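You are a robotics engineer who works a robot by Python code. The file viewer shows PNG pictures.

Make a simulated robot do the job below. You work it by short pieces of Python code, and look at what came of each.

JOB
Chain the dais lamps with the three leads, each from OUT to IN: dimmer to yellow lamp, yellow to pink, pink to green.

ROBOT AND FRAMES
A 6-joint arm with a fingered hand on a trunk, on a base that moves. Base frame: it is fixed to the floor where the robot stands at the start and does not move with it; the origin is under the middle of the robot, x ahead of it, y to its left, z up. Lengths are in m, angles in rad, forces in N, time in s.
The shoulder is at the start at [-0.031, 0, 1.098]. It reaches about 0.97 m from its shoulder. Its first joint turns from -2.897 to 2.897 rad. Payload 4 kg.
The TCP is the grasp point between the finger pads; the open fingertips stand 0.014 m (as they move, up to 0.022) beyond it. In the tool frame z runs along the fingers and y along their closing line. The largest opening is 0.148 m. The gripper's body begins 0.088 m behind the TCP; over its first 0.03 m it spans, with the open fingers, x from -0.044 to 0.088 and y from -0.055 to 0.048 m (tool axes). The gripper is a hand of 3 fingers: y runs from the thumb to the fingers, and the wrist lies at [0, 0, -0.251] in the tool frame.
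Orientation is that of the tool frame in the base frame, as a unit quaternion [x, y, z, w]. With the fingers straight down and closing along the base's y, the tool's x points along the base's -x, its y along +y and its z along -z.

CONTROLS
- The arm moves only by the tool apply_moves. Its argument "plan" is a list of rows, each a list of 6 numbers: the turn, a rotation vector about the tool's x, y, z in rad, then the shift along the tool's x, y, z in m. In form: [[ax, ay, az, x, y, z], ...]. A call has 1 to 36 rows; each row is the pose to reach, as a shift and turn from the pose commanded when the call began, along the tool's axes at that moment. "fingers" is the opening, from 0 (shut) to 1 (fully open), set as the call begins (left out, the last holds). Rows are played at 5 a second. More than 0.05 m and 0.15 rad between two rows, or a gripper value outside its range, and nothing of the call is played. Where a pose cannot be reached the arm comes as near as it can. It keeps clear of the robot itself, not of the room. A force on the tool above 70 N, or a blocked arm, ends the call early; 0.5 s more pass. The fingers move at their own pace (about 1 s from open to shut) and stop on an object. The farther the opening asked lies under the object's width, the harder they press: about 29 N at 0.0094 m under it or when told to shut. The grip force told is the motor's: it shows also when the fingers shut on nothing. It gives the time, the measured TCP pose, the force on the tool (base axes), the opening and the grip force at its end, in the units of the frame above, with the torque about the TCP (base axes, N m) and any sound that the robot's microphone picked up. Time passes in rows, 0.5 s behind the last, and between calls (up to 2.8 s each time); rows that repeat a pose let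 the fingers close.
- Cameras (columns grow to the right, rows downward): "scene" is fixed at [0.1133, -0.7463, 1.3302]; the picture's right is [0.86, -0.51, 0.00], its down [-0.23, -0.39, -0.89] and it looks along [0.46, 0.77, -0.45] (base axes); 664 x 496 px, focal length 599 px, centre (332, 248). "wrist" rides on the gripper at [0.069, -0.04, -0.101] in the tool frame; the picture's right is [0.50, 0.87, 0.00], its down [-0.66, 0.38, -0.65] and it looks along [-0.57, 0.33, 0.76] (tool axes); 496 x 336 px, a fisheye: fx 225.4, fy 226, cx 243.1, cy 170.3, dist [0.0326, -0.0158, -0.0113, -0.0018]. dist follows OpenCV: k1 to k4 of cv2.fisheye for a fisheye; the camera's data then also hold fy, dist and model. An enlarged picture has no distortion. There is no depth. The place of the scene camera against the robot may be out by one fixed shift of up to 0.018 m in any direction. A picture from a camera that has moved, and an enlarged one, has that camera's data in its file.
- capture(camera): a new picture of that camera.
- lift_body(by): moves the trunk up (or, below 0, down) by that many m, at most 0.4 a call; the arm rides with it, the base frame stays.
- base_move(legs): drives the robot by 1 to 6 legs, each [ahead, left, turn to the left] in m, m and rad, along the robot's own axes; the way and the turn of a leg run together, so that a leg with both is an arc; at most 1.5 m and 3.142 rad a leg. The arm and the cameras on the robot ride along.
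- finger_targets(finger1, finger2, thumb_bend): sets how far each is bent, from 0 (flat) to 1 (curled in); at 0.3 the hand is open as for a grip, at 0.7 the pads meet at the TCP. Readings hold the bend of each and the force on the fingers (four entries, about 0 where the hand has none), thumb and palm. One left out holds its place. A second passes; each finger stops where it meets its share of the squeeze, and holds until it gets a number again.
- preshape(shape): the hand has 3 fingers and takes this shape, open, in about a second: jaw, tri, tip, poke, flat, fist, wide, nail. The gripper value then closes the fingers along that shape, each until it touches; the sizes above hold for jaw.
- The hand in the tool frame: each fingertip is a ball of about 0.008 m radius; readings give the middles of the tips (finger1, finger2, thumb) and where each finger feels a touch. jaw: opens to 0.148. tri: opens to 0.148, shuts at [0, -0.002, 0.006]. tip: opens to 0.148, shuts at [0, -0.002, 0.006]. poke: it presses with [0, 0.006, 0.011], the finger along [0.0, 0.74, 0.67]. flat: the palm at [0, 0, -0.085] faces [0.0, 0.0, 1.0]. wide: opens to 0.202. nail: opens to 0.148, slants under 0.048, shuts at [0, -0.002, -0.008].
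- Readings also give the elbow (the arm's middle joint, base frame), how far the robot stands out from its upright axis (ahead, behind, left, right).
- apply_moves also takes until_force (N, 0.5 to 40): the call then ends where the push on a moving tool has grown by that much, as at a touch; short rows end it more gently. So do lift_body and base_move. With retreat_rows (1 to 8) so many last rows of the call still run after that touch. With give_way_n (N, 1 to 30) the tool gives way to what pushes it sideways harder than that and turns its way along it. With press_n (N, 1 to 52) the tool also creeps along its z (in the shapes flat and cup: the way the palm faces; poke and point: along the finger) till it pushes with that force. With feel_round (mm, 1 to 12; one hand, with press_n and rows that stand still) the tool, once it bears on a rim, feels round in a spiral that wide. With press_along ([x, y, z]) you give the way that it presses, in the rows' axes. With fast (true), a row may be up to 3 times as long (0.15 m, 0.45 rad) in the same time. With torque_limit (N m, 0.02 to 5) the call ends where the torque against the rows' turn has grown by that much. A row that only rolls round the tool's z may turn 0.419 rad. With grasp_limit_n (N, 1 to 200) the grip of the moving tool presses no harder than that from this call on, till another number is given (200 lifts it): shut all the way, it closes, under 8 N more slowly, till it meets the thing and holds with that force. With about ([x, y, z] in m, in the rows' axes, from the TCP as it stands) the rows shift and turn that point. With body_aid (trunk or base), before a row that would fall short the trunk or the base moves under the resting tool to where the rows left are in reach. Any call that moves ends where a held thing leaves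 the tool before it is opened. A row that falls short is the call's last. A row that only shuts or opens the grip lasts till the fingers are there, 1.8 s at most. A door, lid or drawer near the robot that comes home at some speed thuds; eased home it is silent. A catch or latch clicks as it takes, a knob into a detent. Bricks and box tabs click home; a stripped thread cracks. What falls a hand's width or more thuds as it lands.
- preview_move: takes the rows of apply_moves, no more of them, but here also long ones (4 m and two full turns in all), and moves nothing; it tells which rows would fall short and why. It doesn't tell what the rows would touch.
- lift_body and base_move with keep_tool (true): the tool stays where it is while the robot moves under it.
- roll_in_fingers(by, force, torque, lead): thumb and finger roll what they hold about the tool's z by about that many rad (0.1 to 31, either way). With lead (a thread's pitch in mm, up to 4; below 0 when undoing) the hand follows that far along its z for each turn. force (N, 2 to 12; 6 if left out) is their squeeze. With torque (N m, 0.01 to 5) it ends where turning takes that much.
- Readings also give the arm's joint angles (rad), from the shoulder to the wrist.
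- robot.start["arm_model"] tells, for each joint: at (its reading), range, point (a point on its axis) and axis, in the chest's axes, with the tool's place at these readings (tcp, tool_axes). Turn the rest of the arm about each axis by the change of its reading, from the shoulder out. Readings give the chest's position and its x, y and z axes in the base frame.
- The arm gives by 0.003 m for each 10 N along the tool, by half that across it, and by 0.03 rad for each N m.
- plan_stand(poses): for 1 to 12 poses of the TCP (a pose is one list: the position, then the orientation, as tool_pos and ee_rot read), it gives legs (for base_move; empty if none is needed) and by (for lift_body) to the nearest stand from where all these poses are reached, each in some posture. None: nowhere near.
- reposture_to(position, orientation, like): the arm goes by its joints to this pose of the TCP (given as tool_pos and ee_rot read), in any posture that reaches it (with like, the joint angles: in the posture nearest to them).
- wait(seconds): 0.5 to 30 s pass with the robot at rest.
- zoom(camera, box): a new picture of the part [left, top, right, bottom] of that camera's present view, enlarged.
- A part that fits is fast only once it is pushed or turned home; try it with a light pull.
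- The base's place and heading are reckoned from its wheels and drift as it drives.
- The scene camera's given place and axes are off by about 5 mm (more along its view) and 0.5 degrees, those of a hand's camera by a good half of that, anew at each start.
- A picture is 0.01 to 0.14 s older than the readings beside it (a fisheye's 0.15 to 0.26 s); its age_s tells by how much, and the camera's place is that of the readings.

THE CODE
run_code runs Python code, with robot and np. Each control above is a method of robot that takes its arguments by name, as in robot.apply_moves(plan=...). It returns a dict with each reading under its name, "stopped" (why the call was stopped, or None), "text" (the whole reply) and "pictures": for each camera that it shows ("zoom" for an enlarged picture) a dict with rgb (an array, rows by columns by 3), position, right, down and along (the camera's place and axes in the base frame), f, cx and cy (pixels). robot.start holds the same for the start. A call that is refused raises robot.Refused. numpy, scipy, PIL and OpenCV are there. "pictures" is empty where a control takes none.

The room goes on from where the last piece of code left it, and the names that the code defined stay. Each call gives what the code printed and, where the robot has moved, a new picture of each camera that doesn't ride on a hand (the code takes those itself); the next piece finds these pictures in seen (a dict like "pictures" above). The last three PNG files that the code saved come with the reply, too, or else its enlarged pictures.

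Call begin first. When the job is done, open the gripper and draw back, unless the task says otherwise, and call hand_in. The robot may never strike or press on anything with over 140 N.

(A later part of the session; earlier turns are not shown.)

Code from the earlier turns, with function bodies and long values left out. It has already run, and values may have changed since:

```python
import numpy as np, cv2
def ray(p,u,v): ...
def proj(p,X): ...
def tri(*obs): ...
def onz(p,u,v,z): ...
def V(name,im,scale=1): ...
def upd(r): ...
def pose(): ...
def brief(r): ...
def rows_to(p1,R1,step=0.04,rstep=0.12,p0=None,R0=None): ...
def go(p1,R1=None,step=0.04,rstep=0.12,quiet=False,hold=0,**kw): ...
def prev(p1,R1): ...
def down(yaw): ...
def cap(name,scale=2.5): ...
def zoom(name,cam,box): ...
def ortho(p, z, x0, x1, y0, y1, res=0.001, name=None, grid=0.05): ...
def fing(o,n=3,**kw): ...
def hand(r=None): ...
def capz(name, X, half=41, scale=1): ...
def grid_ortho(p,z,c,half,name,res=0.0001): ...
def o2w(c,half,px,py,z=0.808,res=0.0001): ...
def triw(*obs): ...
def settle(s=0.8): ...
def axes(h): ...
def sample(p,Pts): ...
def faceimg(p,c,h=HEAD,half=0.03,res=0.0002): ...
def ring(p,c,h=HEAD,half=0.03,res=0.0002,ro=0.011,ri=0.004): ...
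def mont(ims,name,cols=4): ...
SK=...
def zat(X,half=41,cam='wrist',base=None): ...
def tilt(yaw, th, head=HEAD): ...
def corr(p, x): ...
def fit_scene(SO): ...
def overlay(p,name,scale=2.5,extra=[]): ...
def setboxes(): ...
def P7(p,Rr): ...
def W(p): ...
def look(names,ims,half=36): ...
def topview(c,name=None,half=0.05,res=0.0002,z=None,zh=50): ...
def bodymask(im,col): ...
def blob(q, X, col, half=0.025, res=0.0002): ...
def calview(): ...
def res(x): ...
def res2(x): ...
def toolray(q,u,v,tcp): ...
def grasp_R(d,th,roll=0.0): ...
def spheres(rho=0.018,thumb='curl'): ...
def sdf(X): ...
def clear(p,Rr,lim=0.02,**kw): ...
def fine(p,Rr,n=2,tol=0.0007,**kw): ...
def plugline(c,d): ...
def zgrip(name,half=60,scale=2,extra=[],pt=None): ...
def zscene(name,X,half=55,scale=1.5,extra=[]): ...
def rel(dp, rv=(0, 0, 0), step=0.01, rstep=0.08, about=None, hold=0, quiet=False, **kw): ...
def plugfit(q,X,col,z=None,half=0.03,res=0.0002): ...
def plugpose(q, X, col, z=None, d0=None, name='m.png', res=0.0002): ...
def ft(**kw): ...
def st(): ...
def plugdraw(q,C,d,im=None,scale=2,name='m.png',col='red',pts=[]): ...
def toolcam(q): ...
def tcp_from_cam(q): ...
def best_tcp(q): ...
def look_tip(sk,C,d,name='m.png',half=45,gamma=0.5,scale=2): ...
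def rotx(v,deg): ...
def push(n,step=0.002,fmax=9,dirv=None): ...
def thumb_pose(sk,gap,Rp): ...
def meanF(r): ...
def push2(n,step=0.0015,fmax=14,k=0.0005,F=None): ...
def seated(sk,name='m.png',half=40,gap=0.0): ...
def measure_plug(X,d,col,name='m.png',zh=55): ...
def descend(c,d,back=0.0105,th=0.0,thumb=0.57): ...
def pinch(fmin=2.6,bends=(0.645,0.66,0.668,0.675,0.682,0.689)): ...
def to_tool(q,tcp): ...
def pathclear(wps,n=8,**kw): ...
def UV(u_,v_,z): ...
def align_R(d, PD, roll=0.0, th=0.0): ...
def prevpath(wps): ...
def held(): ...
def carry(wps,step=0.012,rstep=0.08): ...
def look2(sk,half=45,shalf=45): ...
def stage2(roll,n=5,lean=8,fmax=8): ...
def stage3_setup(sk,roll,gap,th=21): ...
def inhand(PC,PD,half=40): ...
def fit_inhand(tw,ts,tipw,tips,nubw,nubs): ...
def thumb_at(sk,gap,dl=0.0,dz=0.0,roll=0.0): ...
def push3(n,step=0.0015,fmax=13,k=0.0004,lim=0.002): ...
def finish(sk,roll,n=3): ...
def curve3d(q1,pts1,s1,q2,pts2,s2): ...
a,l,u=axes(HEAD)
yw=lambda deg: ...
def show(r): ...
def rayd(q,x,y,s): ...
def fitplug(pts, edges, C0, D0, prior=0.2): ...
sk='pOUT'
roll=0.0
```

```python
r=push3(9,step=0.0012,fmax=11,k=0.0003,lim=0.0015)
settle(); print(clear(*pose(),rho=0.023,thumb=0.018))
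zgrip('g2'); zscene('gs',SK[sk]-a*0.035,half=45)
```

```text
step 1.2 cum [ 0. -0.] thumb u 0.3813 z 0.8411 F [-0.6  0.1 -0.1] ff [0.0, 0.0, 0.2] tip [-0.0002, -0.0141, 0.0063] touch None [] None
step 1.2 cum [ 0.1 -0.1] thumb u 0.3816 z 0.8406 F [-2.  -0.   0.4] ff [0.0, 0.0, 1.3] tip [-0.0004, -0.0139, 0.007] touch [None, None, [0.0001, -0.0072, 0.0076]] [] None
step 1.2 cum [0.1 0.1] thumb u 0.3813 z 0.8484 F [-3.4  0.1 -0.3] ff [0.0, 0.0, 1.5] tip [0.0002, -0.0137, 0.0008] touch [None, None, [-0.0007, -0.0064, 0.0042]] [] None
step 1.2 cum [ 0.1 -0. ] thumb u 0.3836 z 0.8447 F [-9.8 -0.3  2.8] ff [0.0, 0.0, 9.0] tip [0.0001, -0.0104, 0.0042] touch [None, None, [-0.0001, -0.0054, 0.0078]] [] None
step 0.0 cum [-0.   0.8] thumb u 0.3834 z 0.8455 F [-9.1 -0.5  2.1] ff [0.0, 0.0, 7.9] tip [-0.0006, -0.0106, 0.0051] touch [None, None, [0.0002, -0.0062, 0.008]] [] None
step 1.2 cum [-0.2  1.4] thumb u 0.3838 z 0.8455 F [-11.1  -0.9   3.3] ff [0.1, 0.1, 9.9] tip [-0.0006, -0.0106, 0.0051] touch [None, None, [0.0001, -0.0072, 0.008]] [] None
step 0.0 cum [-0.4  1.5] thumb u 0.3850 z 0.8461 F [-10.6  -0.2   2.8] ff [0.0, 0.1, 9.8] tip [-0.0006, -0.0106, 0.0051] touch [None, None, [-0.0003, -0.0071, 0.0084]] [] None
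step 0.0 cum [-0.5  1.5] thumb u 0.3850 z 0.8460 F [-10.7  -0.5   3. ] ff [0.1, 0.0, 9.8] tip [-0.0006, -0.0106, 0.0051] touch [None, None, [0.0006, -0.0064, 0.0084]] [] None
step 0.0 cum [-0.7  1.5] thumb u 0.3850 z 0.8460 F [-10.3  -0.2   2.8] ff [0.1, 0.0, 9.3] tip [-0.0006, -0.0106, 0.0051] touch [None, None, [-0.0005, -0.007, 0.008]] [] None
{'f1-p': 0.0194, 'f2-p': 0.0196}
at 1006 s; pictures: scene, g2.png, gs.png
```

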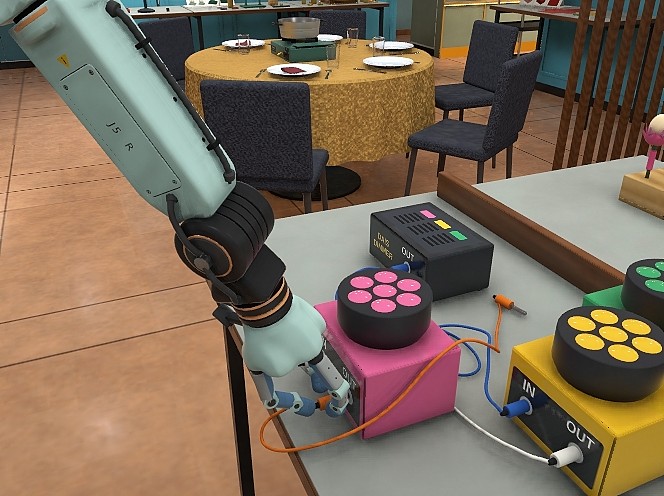

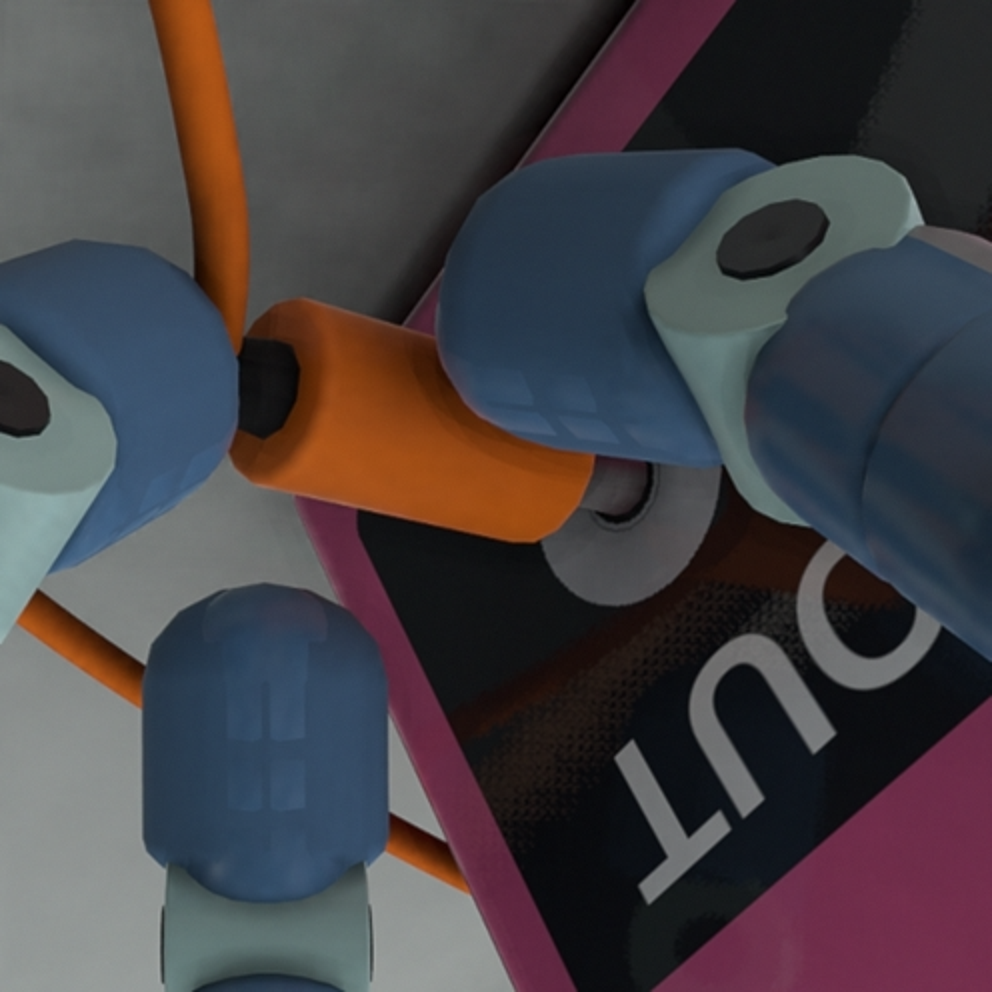

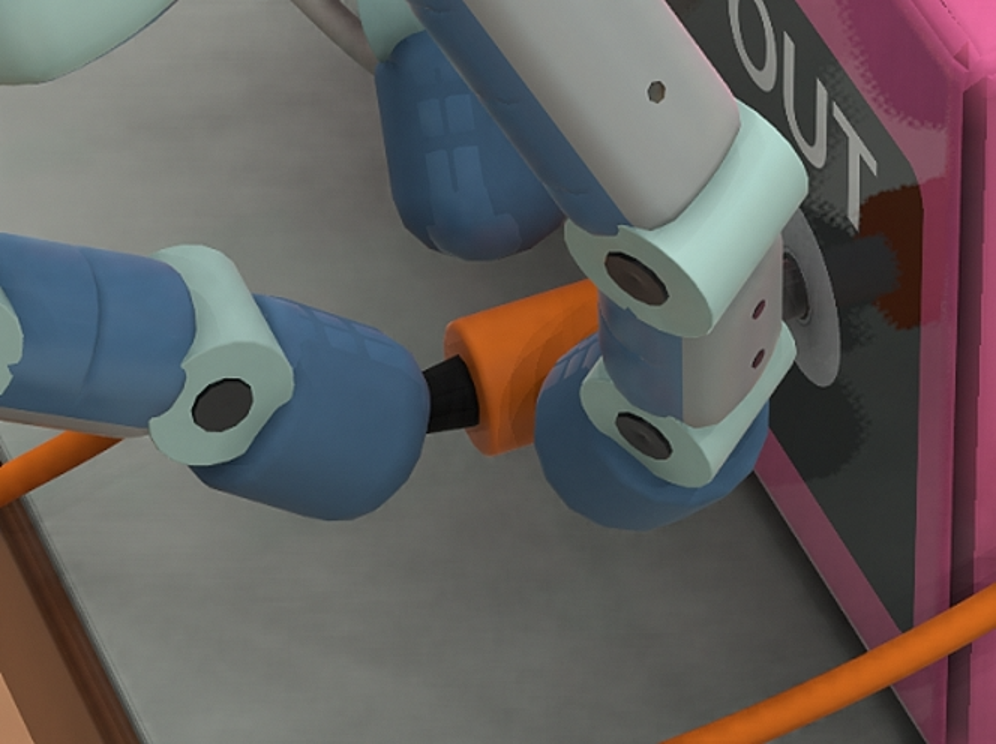

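```python
for i in range(7):
    r=rel(u*0.0006+a*0.0003,step=0.001,hold=3,quiet=True); F,sn=show(r)
    if sn or F[2]<0.6: break
settle()
zscene('gs',SK[sk]-a*0.035,half=45)
```

```text
thumb u 0.3840 z 0.8471 F [-9.5  0.   1.5] ff [0.1, 0.0, 8.5] tip [-0.0006, -0.0106, 0.0051] touch [None, None, [0.0001, -0.0067, 0.0082]] [] None
thumb u 0.3840 z 0.8471 F [-9.7  0.1  2.3] ff [0.0, 0.1, 8.5] tip [-0.0006, -0.0106, 0.0051] touch [None, None, [-0.0001, -0.0075, 0.0084]] [] None
thumb u 0.3835 z 0.8460 F [-9.9 -0.3  1.5] ff [0.0, 0.0, 8.7] tip [-0.0001, -0.0127, 0.0049] touch [None, None, [0.0009, -0.008, 0.0085]] [] None
thumb u 0.3835 z 0.8460 F [-10.1  -0.1   2.1] ff [0.1, 0.0, 8.8] tip [-0.0001, -0.0127, 0.0049] touch [None, None, [0.0008, -0.0075, 0.0089]] [] None
thumb u 0.3873 z 0.8511 F [-8.7 -0.6  2. ] ff [0.1, 0.1, 11.1] tip [0.0008, -0.0103, 0.0041] touch [None, None, [0.002, -0.0101, 0.0124]] [] None
thumb u 0.3877 z 0.8501 F [-6.6  0.2  1.6] ff [0.0, 0.0, 9.4] tip [-0.0001, -0.0105, 0.0055] touch [None, None, [0.0026, -0.0101, 0.0119]] [] None
thumb u 0.3877 z 0.8501 F [-6.8  0.3  1.7] ff [0.0, 0.1, 9.4] tip [-0.0001, -0.0105, 0.0055] touch [None, None, [0.0027, -0.0097, 0.0118]] [] None
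at 1013 s; pictures: scene, gs.png
```

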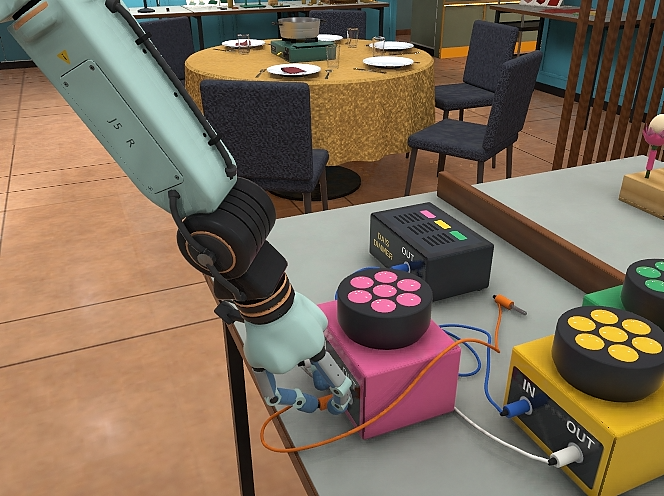

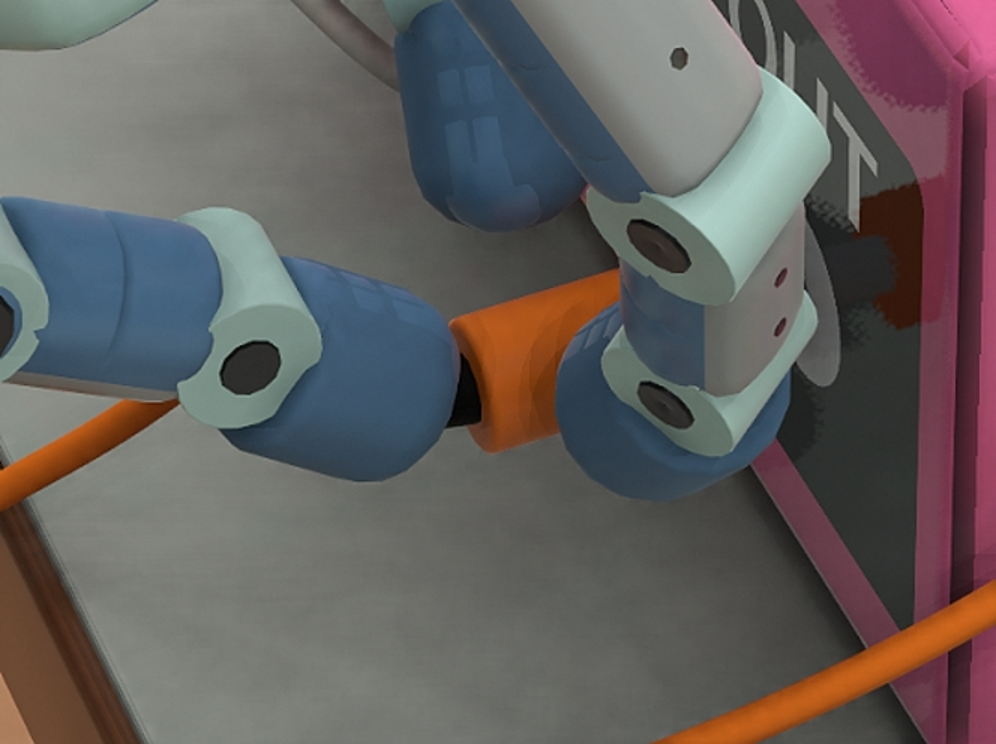

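```python
rel(-a*0.012,step=0.002,quiet=True)
ft(thumb_bend=0.66); ft(thumb_bend=0.675); settle()
thumb_at(sk,0.0135,dl=0,dz=-0.003,roll=roll)
qw=zgrip('g2'); qs=zscene('gs',SK[sk]-a*0.035,half=45)
```

```text
fingers w 0.0183 bend [0.62, 0.62, 0.66] tips [[0.0204, 0.0119, 0.0074], [-0.0191, 0.0104, 0.0063], [-0.0005, -0.0151, 0.0063]] ff 0.1 [0.0, 0.1, 0.0, 0.0, 0.0, 0.0]
   touch None F [0.2, -0.1, -0.6] pos [0.358, -0.2531, 0.8561] None
fingers w 0.017 bend [0.62, 0.62, 0.67] tips [[0.0204, 0.0119, 0.0074], [-0.0191, 0.0104, 0.0063], [-0.0007, -0.014, 0.006]] ff 0.0 [0.0, 0.0, 0.0, 0.0, 0.1, 0.0]
   touch None F [0.9, -0.4, 0.1] pos [0.358, -0.2531, 0.8561] None
thumb move [ 1.4  0.8 -6.4]
fingers w 0.017 bend [0.62, 0.62, 0.67] tips [[0.0204, 0.0119, 0.0074], [-0.0191, 0.0104, 0.0063], [-0.0007, -0.014, 0.006]] ff 0.0 [0.0, 0.0, 0.0, 0.0, 0.0, 0.1]
   touch None F [-0.1, -0.1, -0.1] pos [0.3591, -0.2519, 0.8508] None
at 1019 s; pictures: scene, g2.png, gs.png
```

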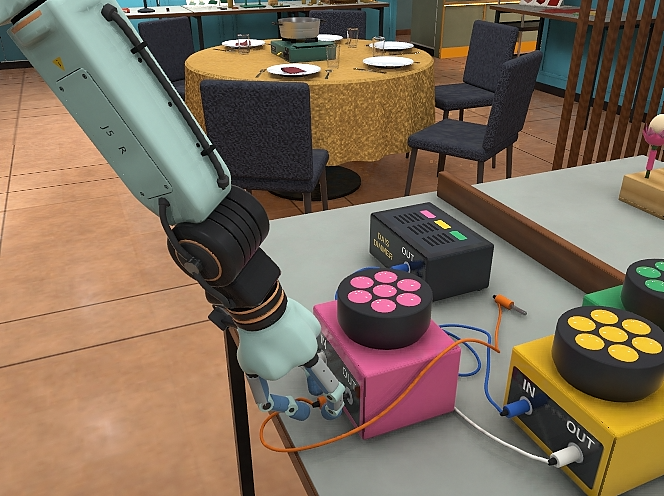

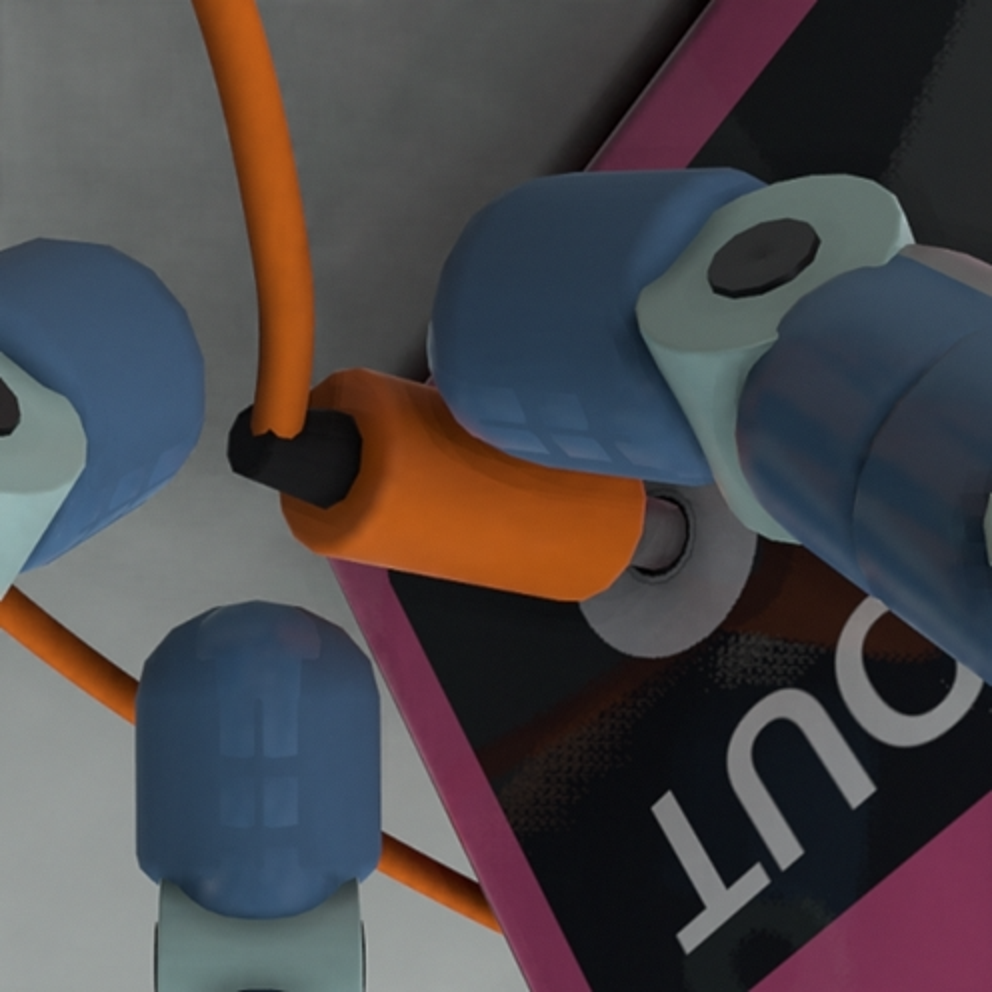

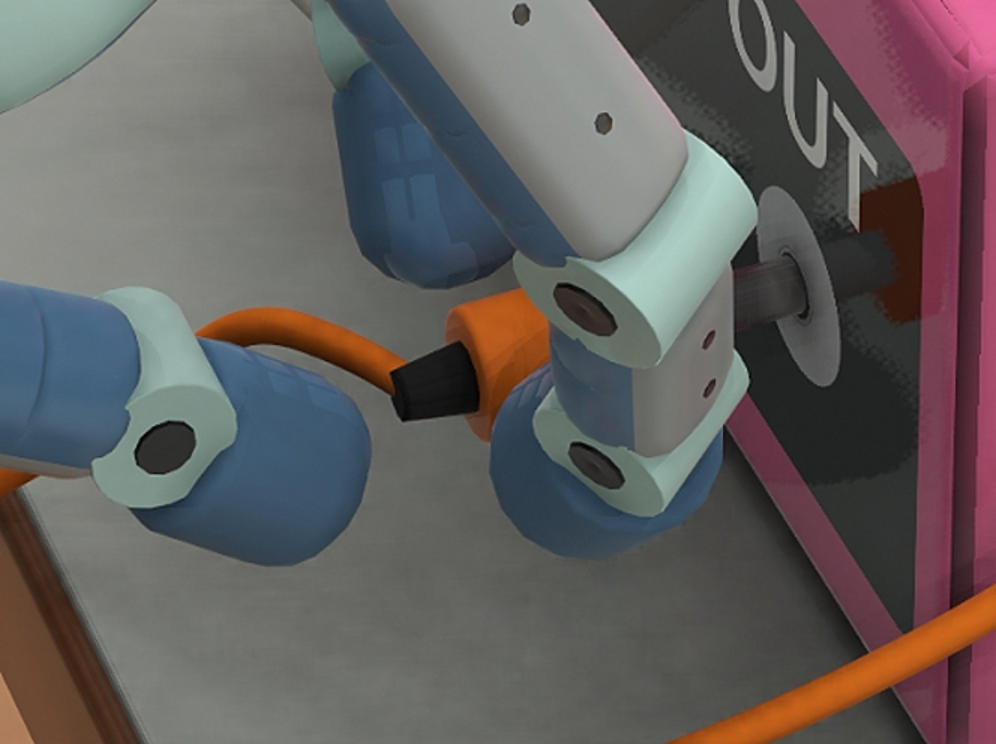

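```python
r=push3(10,step=0.0012,fmax=12,k=0.0003,lim=0.0015)
settle(); print(clear(*pose(),rho=0.023,thumb=0.018))
zgrip('g2'); zscene('gs',SK[sk]-a*0.035,half=45)
```

```text
step 1.2 cum [ 0.  -0.1] thumb u 0.3773 z 0.8399 F [-0.2 -0.3 -0.1] ff [0.0, 0.0, 0.1] tip [-0.0007, -0.014, 0.006] touch None [] None
step 1.2 cum [-0.  -0.1] thumb u 0.3793 z 0.8420 F [0.  0.1 0.2] ff [0.0, 0.1, 0.0] tip [-0.0007, -0.014, 0.006] touch None [] None
step 1.2 cum [-0.  -0.1] thumb u 0.3787 z 0.8408 F [ 0.1 -0.2 -0.2] ff [0.1, 0.1, 0.0] tip [-0.0007, -0.014, 0.006] touch None [] None
step 1.2 cum [-0.1 -0.1] thumb u 0.3851 z 0.8400 F [-0.7  0.4 -0.1] ff [0.1, 0.0, 1.5] tip [0.0002, -0.0127, 0.0069] touch [None, None, [-0.0003, -0.008, 0.0079]] [] None
step 1.2 cum [ 0.  -0.2] thumb u 0.3853 z 0.8402 F [-2.1 -0.4  0.2] ff [0.1, 0.1, 2.6] tip [0.0002, -0.0127, 0.0069] touch [None, None, [-0.0002, -0.0078, 0.0078]] [] None
step 1.2 cum [-0.1 -0.1] thumb u 0.3851 z 0.8404 F [-4.2 -0.1  0.2] ff [0.0, 0.0, 4.2] tip [0.0007, -0.0129, 0.0069] touch [None, None, [-0.0006, -0.0075, 0.0091]] [] None
step 1.2 cum [-0.1 -0. ] thumb u 0.3848 z 0.8440 F [-5.1 -0.2  1.1] ff [0.0, 0.0, 6.6] tip [-0.0005, -0.0119, 0.0038] touch [None, None, [0.0, -0.007, 0.0062]] [] None
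step 1.2 cum [-0.2  0.3] thumb u 0.3844 z 0.8404 F [-6.8  0.1  3.3] ff [0.0, 0.0, 8.0] tip [-0.0006, -0.0118, 0.0084] touch [None, None, [0.0001, -0.0074, 0.0093]] [] None
step 0.0 cum [-0.1  1.3] thumb u 0.3842 z 0.8417 F [-5.6 -0.1  0.7] ff [0.0, 0.0, 4.2] tip [-0.0003, -0.0152, 0.0062] touch [None, None, [-0.0001, -0.0086, 0.0085]] [] None
step 1.2 cum [-0.2  1.5] thumb u 0.3845 z 0.8418 F [-7.   0.3  1. ] ff [0.0, 0.0, 5.1] tip [-0.0003, -0.0152, 0.0062] touch [None, None, [0.0001, -0.0091, 0.0082]] [] None
{'f1-p': 0.016, 'f2-p': 0.0162}
at 1034 s; pictures: scene, g2.png, gs.png
```

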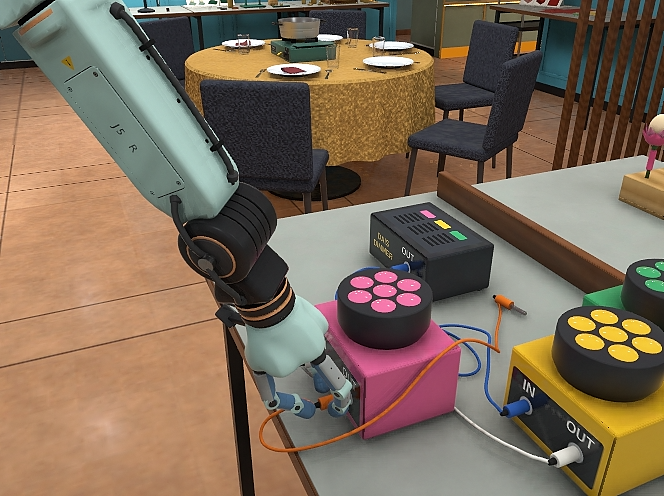

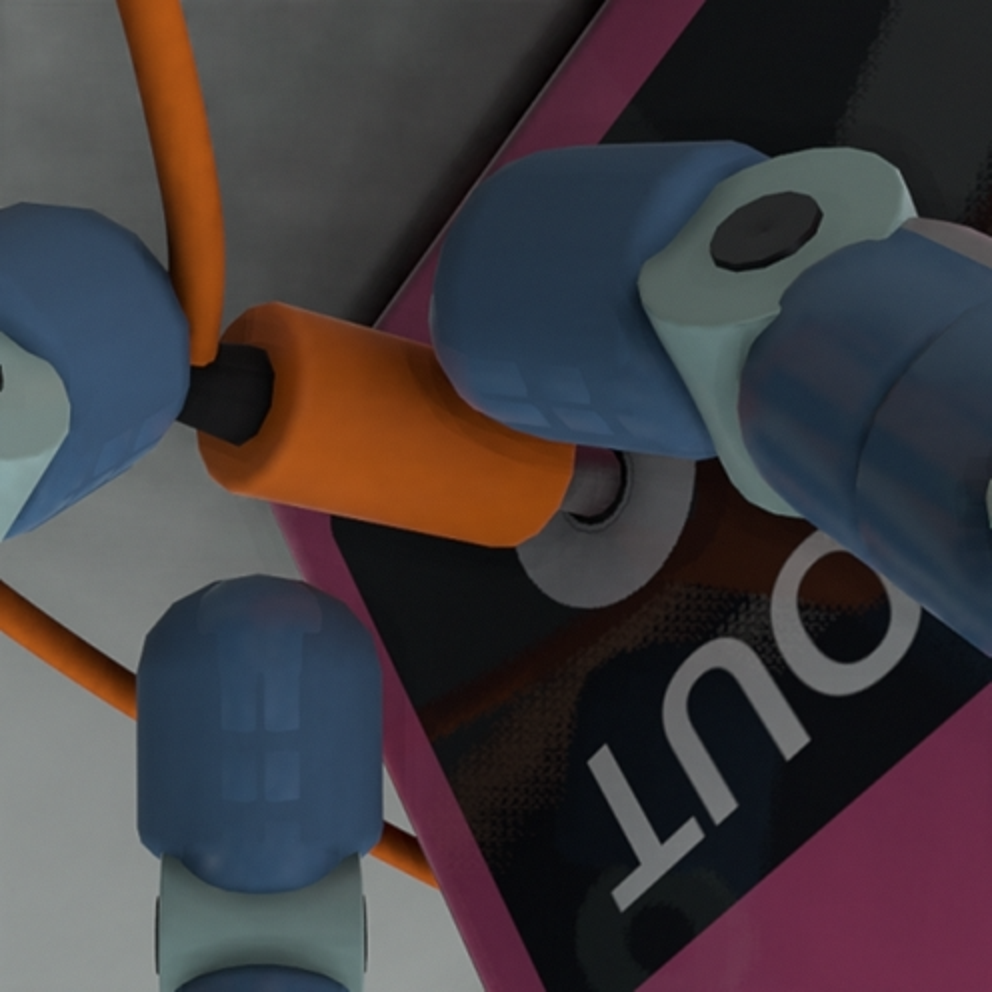

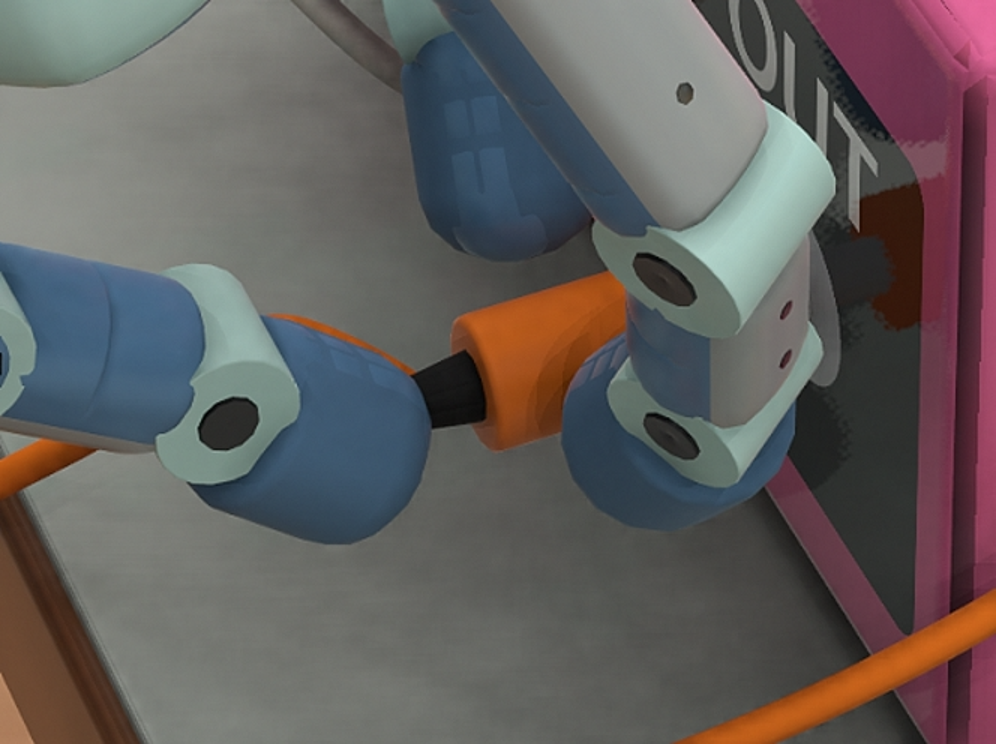

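```python
r=push3(8,step=0.001,fmax=13,k=0.0005,lim=0.0035)
settle(); print(clear(*pose(),rho=0.023,thumb=0.018))
zgrip('g2'); zscene('gs',SK[sk]-a*0.035,half=45)
```

```text
step 1.0 cum [0.1 0.2] thumb u 0.3847 z 0.8419 F [-7.7 -0.1  1. ] ff [0.0, 0.1, 5.1] tip [-0.0003, -0.0152, 0.0062] touch [None, None, [0.0004, -0.0101, 0.0081]] [] None
step 1.0 cum [0.1 0.8] thumb u 0.3861 z 0.8411 F [-8.5 -0.4  0.4] ff [0.1, 0.0, 5.8] tip [-0.0001, -0.0158, 0.0078] touch [None, None, [0.0002, -0.0109, 0.0072]] [] None
step 1.0 cum [-0.1  1. ] thumb u 0.3864 z 0.8411 F [-8.7 -0.   0.9] ff [0.1, 0.1, 6.2] tip [-0.0001, -0.0158, 0.0078] touch [None, None, [0.0002, -0.0111, 0.0087]] [] None
step 1.0 cum [-0.1  1.4] thumb u 0.3850 z 0.8407 F [-9.9  0.3  0.8] ff [0.0, 0.0, 7.0] tip [-0.0004, -0.0176, 0.0075] touch [None, None, [-0.0003, -0.0122, 0.0088]] [] None
step 1.0 cum [0.  1.8] thumb u 0.3849 z 0.8422 F [-11.5  -0.2   1.8] ff [0.1, 0.1, 8.2] tip [-0.0003, -0.0181, 0.0063] touch [None, None, [0.0003, -0.0133, 0.0098]] [] None
step 1.0 cum [-0.1  2.7] thumb u 0.3844 z 0.8410 F [-12.4  -0.1   2.2] ff [0.0, 0.0, 8.8] tip [0.0005, -0.0195, 0.0074] touch [None, None, [0.0007, -0.0138, 0.0089]] [] None
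step 1.0 cum [-0.1  3.5] thumb u 0.3862 z 0.8418 F [-12.5  -0.1   1.3] ff [0.0, 0.0, 9.2] tip [0.0009, -0.02, 0.0077] touch [None, None, [0.0002, -0.0152, 0.0094]] [] None
step 1.0 cum [-0.2  3.5] thumb u 0.3883 z 0.8417 F [-9.5 -0.1  0.3] ff [0.0, 0.1, 6.6] tip [0.0002, -0.0194, 0.0081] touch [None, None, [0.0003, -0.0136, 0.0086]] [] None
{'f1-p': 0.0088, 'f2-p': 0.009}
at 1047 s; pictures: scene, g2.png, gs.png
```

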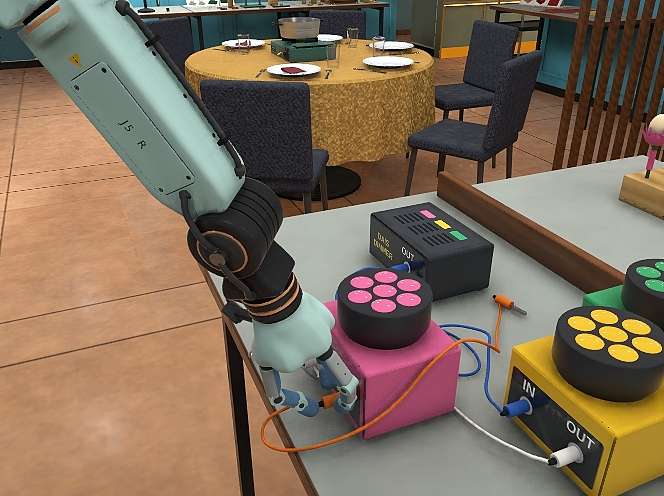

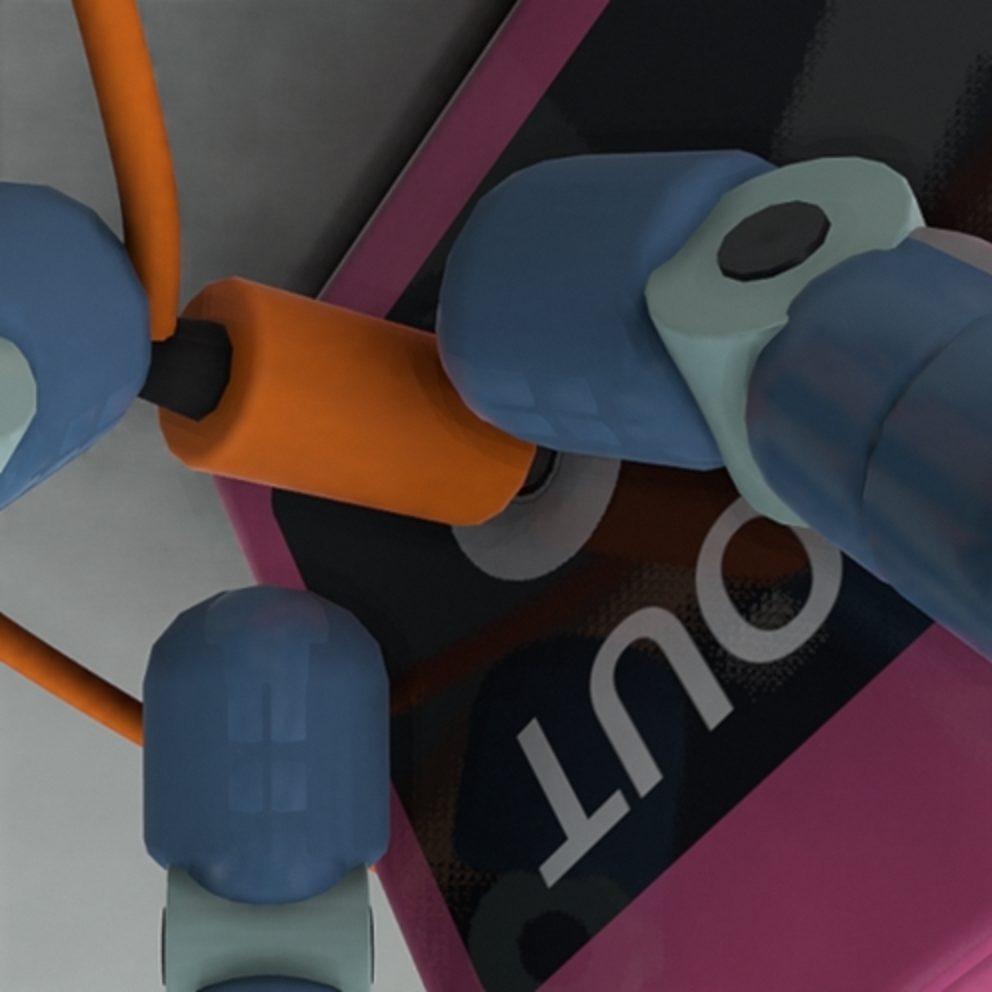

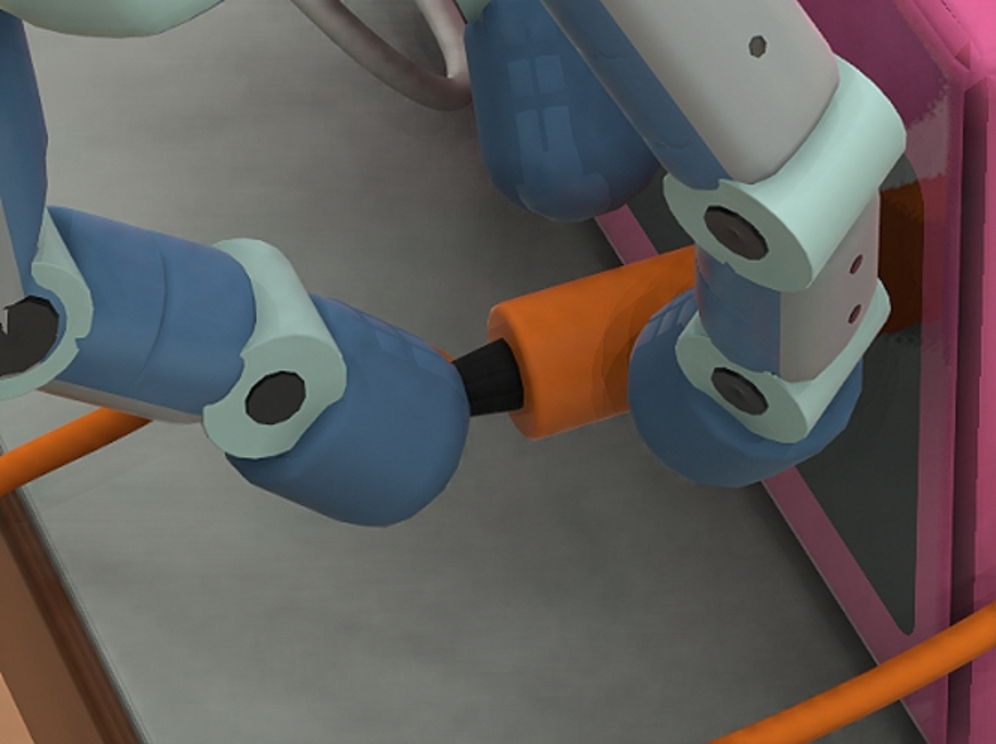

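```python
r=push3(7,step=0.001,fmax=13,k=0.0005,lim=0.002)
print(clear(*pose(),rho=0.023,thumb=0.018))
zgrip('g2')
```

```text
step 1.0 cum [0.1 0.4] thumb u 0.3880 z 0.8424 F [-8.8  0.2 -0. ] ff [0.0, 0.0, 6.4] tip [0.0003, -0.0201, 0.0074] touch [None, None, [0.0001, -0.0131, 0.0095]] [] None
step 1.0 cum [0.2 0.3] thumb u 0.3884 z 0.8422 F [-9.  -0.5  0. ] ff [0.1, 0.0, 6.5] tip [0.0003, -0.0201, 0.0074] touch [None, None, [-0.0004, -0.0139, 0.0089]] [] None
step 1.0 cum [-0.   0.3] thumb u 0.3891 z 0.8414 F [-8.7  0.2  0.1] ff [0.0, 0.1, 6.4] tip [0.0003, -0.0201, 0.0074] touch [None, None, [0.0002, -0.0128, 0.0087]] [] None
step 1.0 cum [0.1 0.4] thumb u 0.3906 z 0.8424 F [-9.3 -0.1 -0.2] ff [0.0, 0.0, 6.5] tip [0.0003, -0.0201, 0.0074] touch [None, None, [-0.0008, -0.013, 0.0093]] [] None
step 1.0 cum [-0.   0.3] thumb u 0.3921 z 0.8426 F [-9.1  0.2 -0.2] ff [0.1, 0.1, 6.6] tip [0.0003, -0.0201, 0.0074] touch [None, None, [0.0002, -0.013, 0.009]] [] None
step 1.0 cum [0.1 0.2] thumb u 0.3928 z 0.8417 F [-9.   0.1  0.3] ff [0.0, 0.1, 6.4] tip [0.0003, -0.0201, 0.0074] touch [None, None, [0.0, -0.0134, 0.0088]] ['heard: snap'] None
{'f1-p': 0.0035, 'f2-p': 0.0037}
at 1058 s; pictures: scene, g2.png
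```

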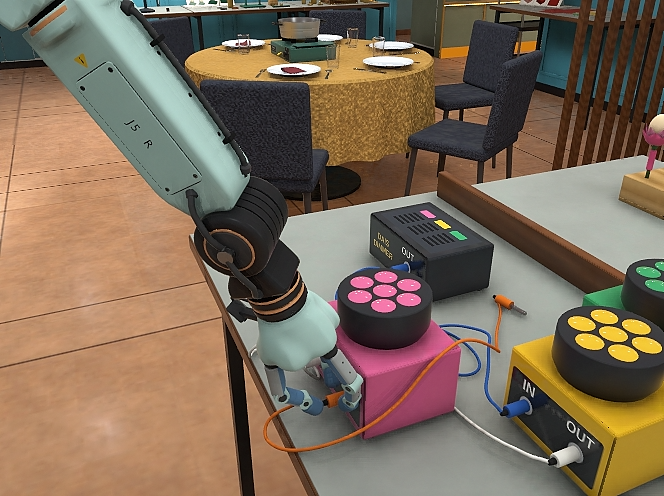

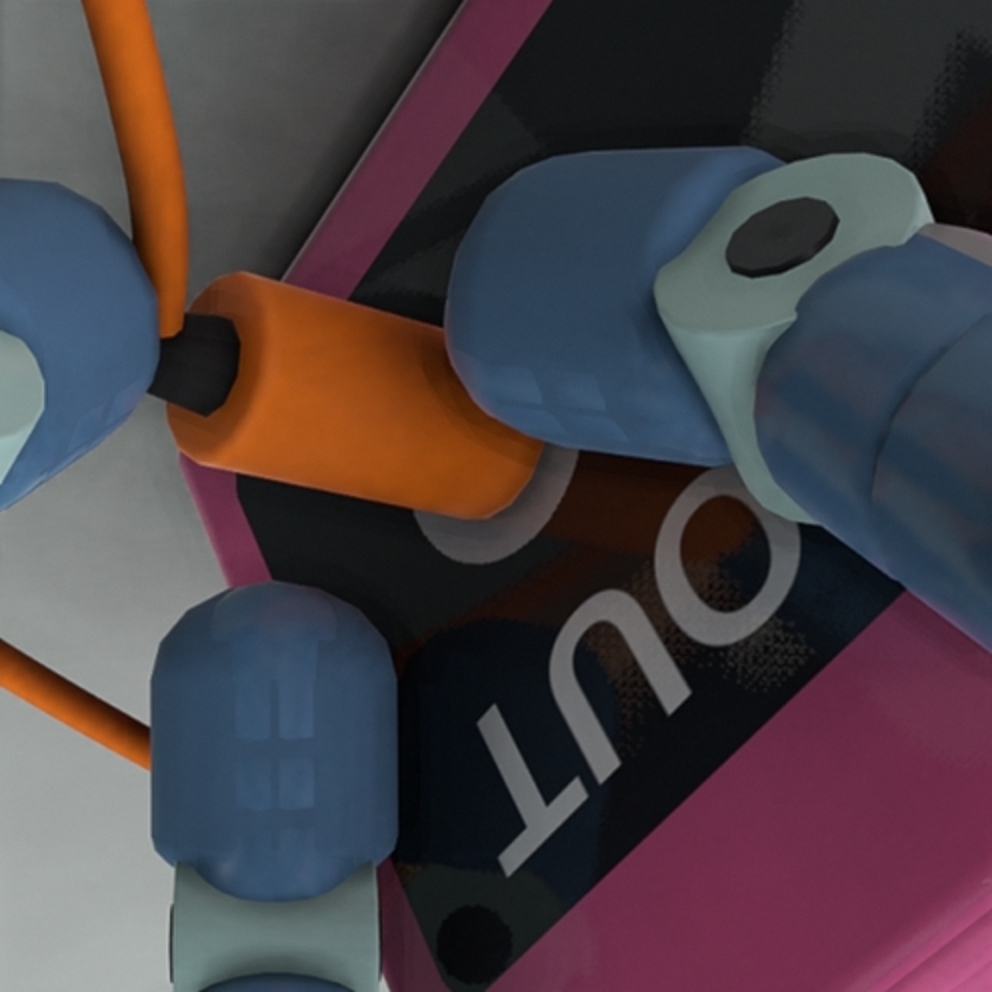

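```python
finish(sk,roll,n=2)
seated(sk)
zscene('gs',SK[sk]-a*0.02,half=45)
rel([0,0,0],grasp_limit_n=8,quiet=True)
```

```text
step 1.2 cum [0.1 0.2] thumb u 0.3938 z 0.8427 F [-10.4  -0.7  -0. ] ff [0.0, 0.1, 7.2] tip [0.0003, -0.0201, 0.0074] touch [None, None, [0.0002, -0.014, 0.0091]] [] None
step 1.2 cum [-0.2  0.2] thumb u 0.3949 z 0.8423 F [-11.8   0.5   1.1] ff [0.0, 0.0, 8.0] tip [-0.0004, -0.0194, 0.0079] touch [None, None, [-0.0004, -0.0131, 0.0094]] [] None
fingers w 0.0301 bend [0.6, 0.6, 0.6] tips [[0.0218, 0.0128, 0.0058], [-0.0229, 0.0132, 0.0063], [0.0002, -0.0257, 0.0069]] ff 0.0 [0.1, 0.0, 0.0, 0.1, 0.1, 0.0]
   touch None F [0.7, -0.3, 0.0] pos [0.3741, -0.2561, 0.8562] None
t 1065.0 pos [0.3722, -0.2551, 0.9013] q [0.74, 0.648, 0.118, 0.135] F [-0.3, 0.4, 0.4] T [0.01, 0.02, -0.01] w 0.03 ff 0.0 stop None
at 1066 s; pictures: scene, m.png, gs.png
```

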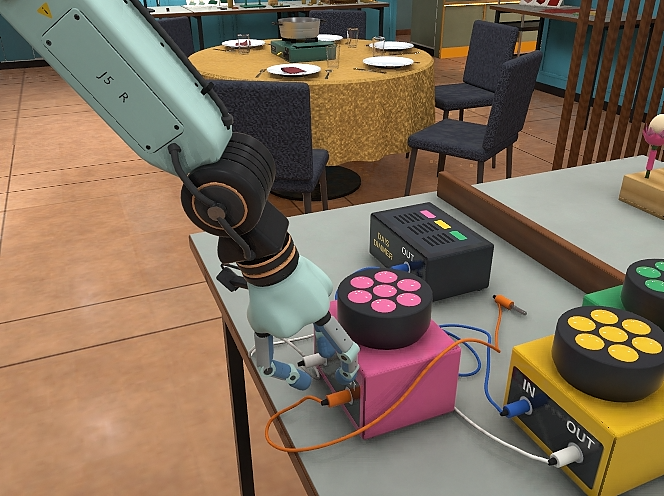

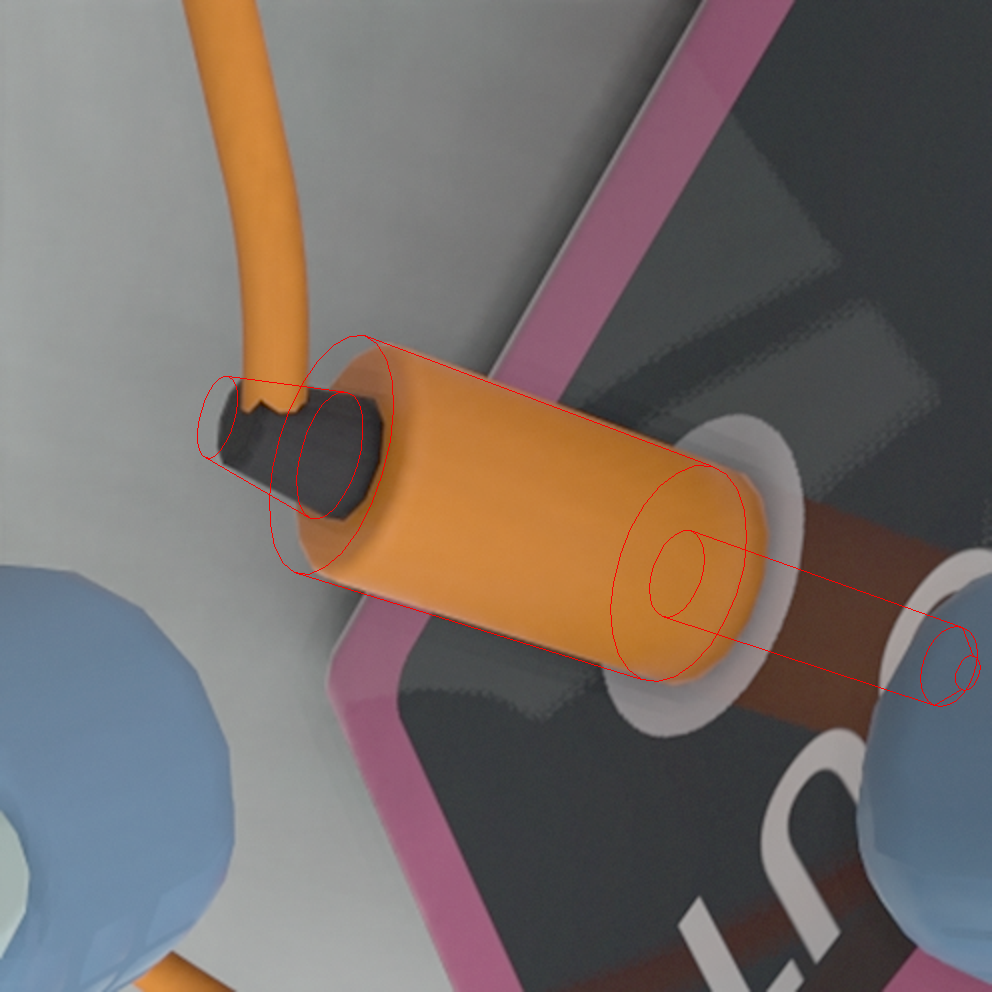

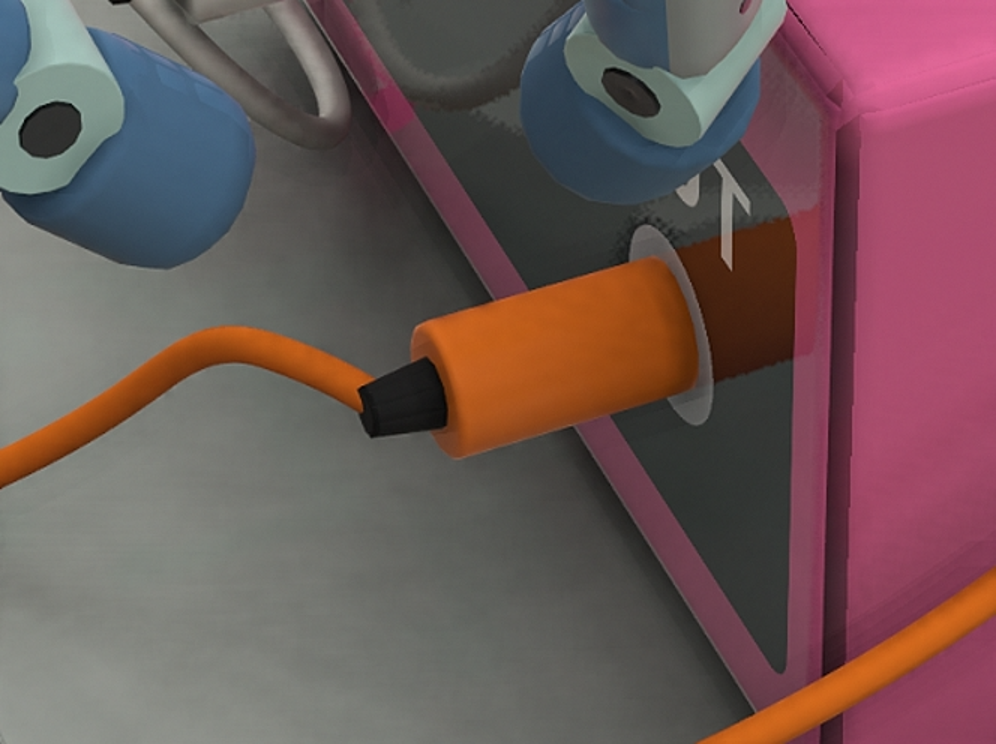

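```python
rel([-0.02,0,0.08],step=0.02,quiet=True)
go([0.42,-0.22,1.07],down(-2.2),step=0.03,quiet=True)
r=upd(robot.base_move(legs=[[0.275,0,0]])); brief(r); print(r['robot x, y, heading'])
go([0.72,-0.24,1.0],down(-2.0),step=0.03); fing(0.7); settle()
cap('w0',2)
qq=W(robot.capture(camera='wrist')['pictures']['wrist'])
ortho(qq,0.805,0.52,0.92,-0.45,-0.05,res=0.0004,name='o.png')
ims=[]; look(['gIN'],ims)
zscene('gs',np.array([0.70,-0.22,0.81]),half=80)
```

```text
t 1071.8 pos [0.6958, -0.2219, 1.0699] q [0.891, 0.455, 0.003, -0.001] F [0.8, -0.1, -0.5] T [-0.01, 0.01, -0.01] w 0.03 ff 0.2 stop None
[0.1496, -0.0998, 0.001]
t 1072.9 pos [0.7217, -0.2391, 1.0007] q [0.841, 0.54, -0.001, 0.002] F [-0.8, -0.5, -0.5] T [-0.05, -0.02, 0.01] w 0.03 ff 0.1 stop None
gIN [-0.0006 -0.0046 -0.007 ] 0.9
at 1075 s; pictures: scene, w0.png, o.png, gs.png
```

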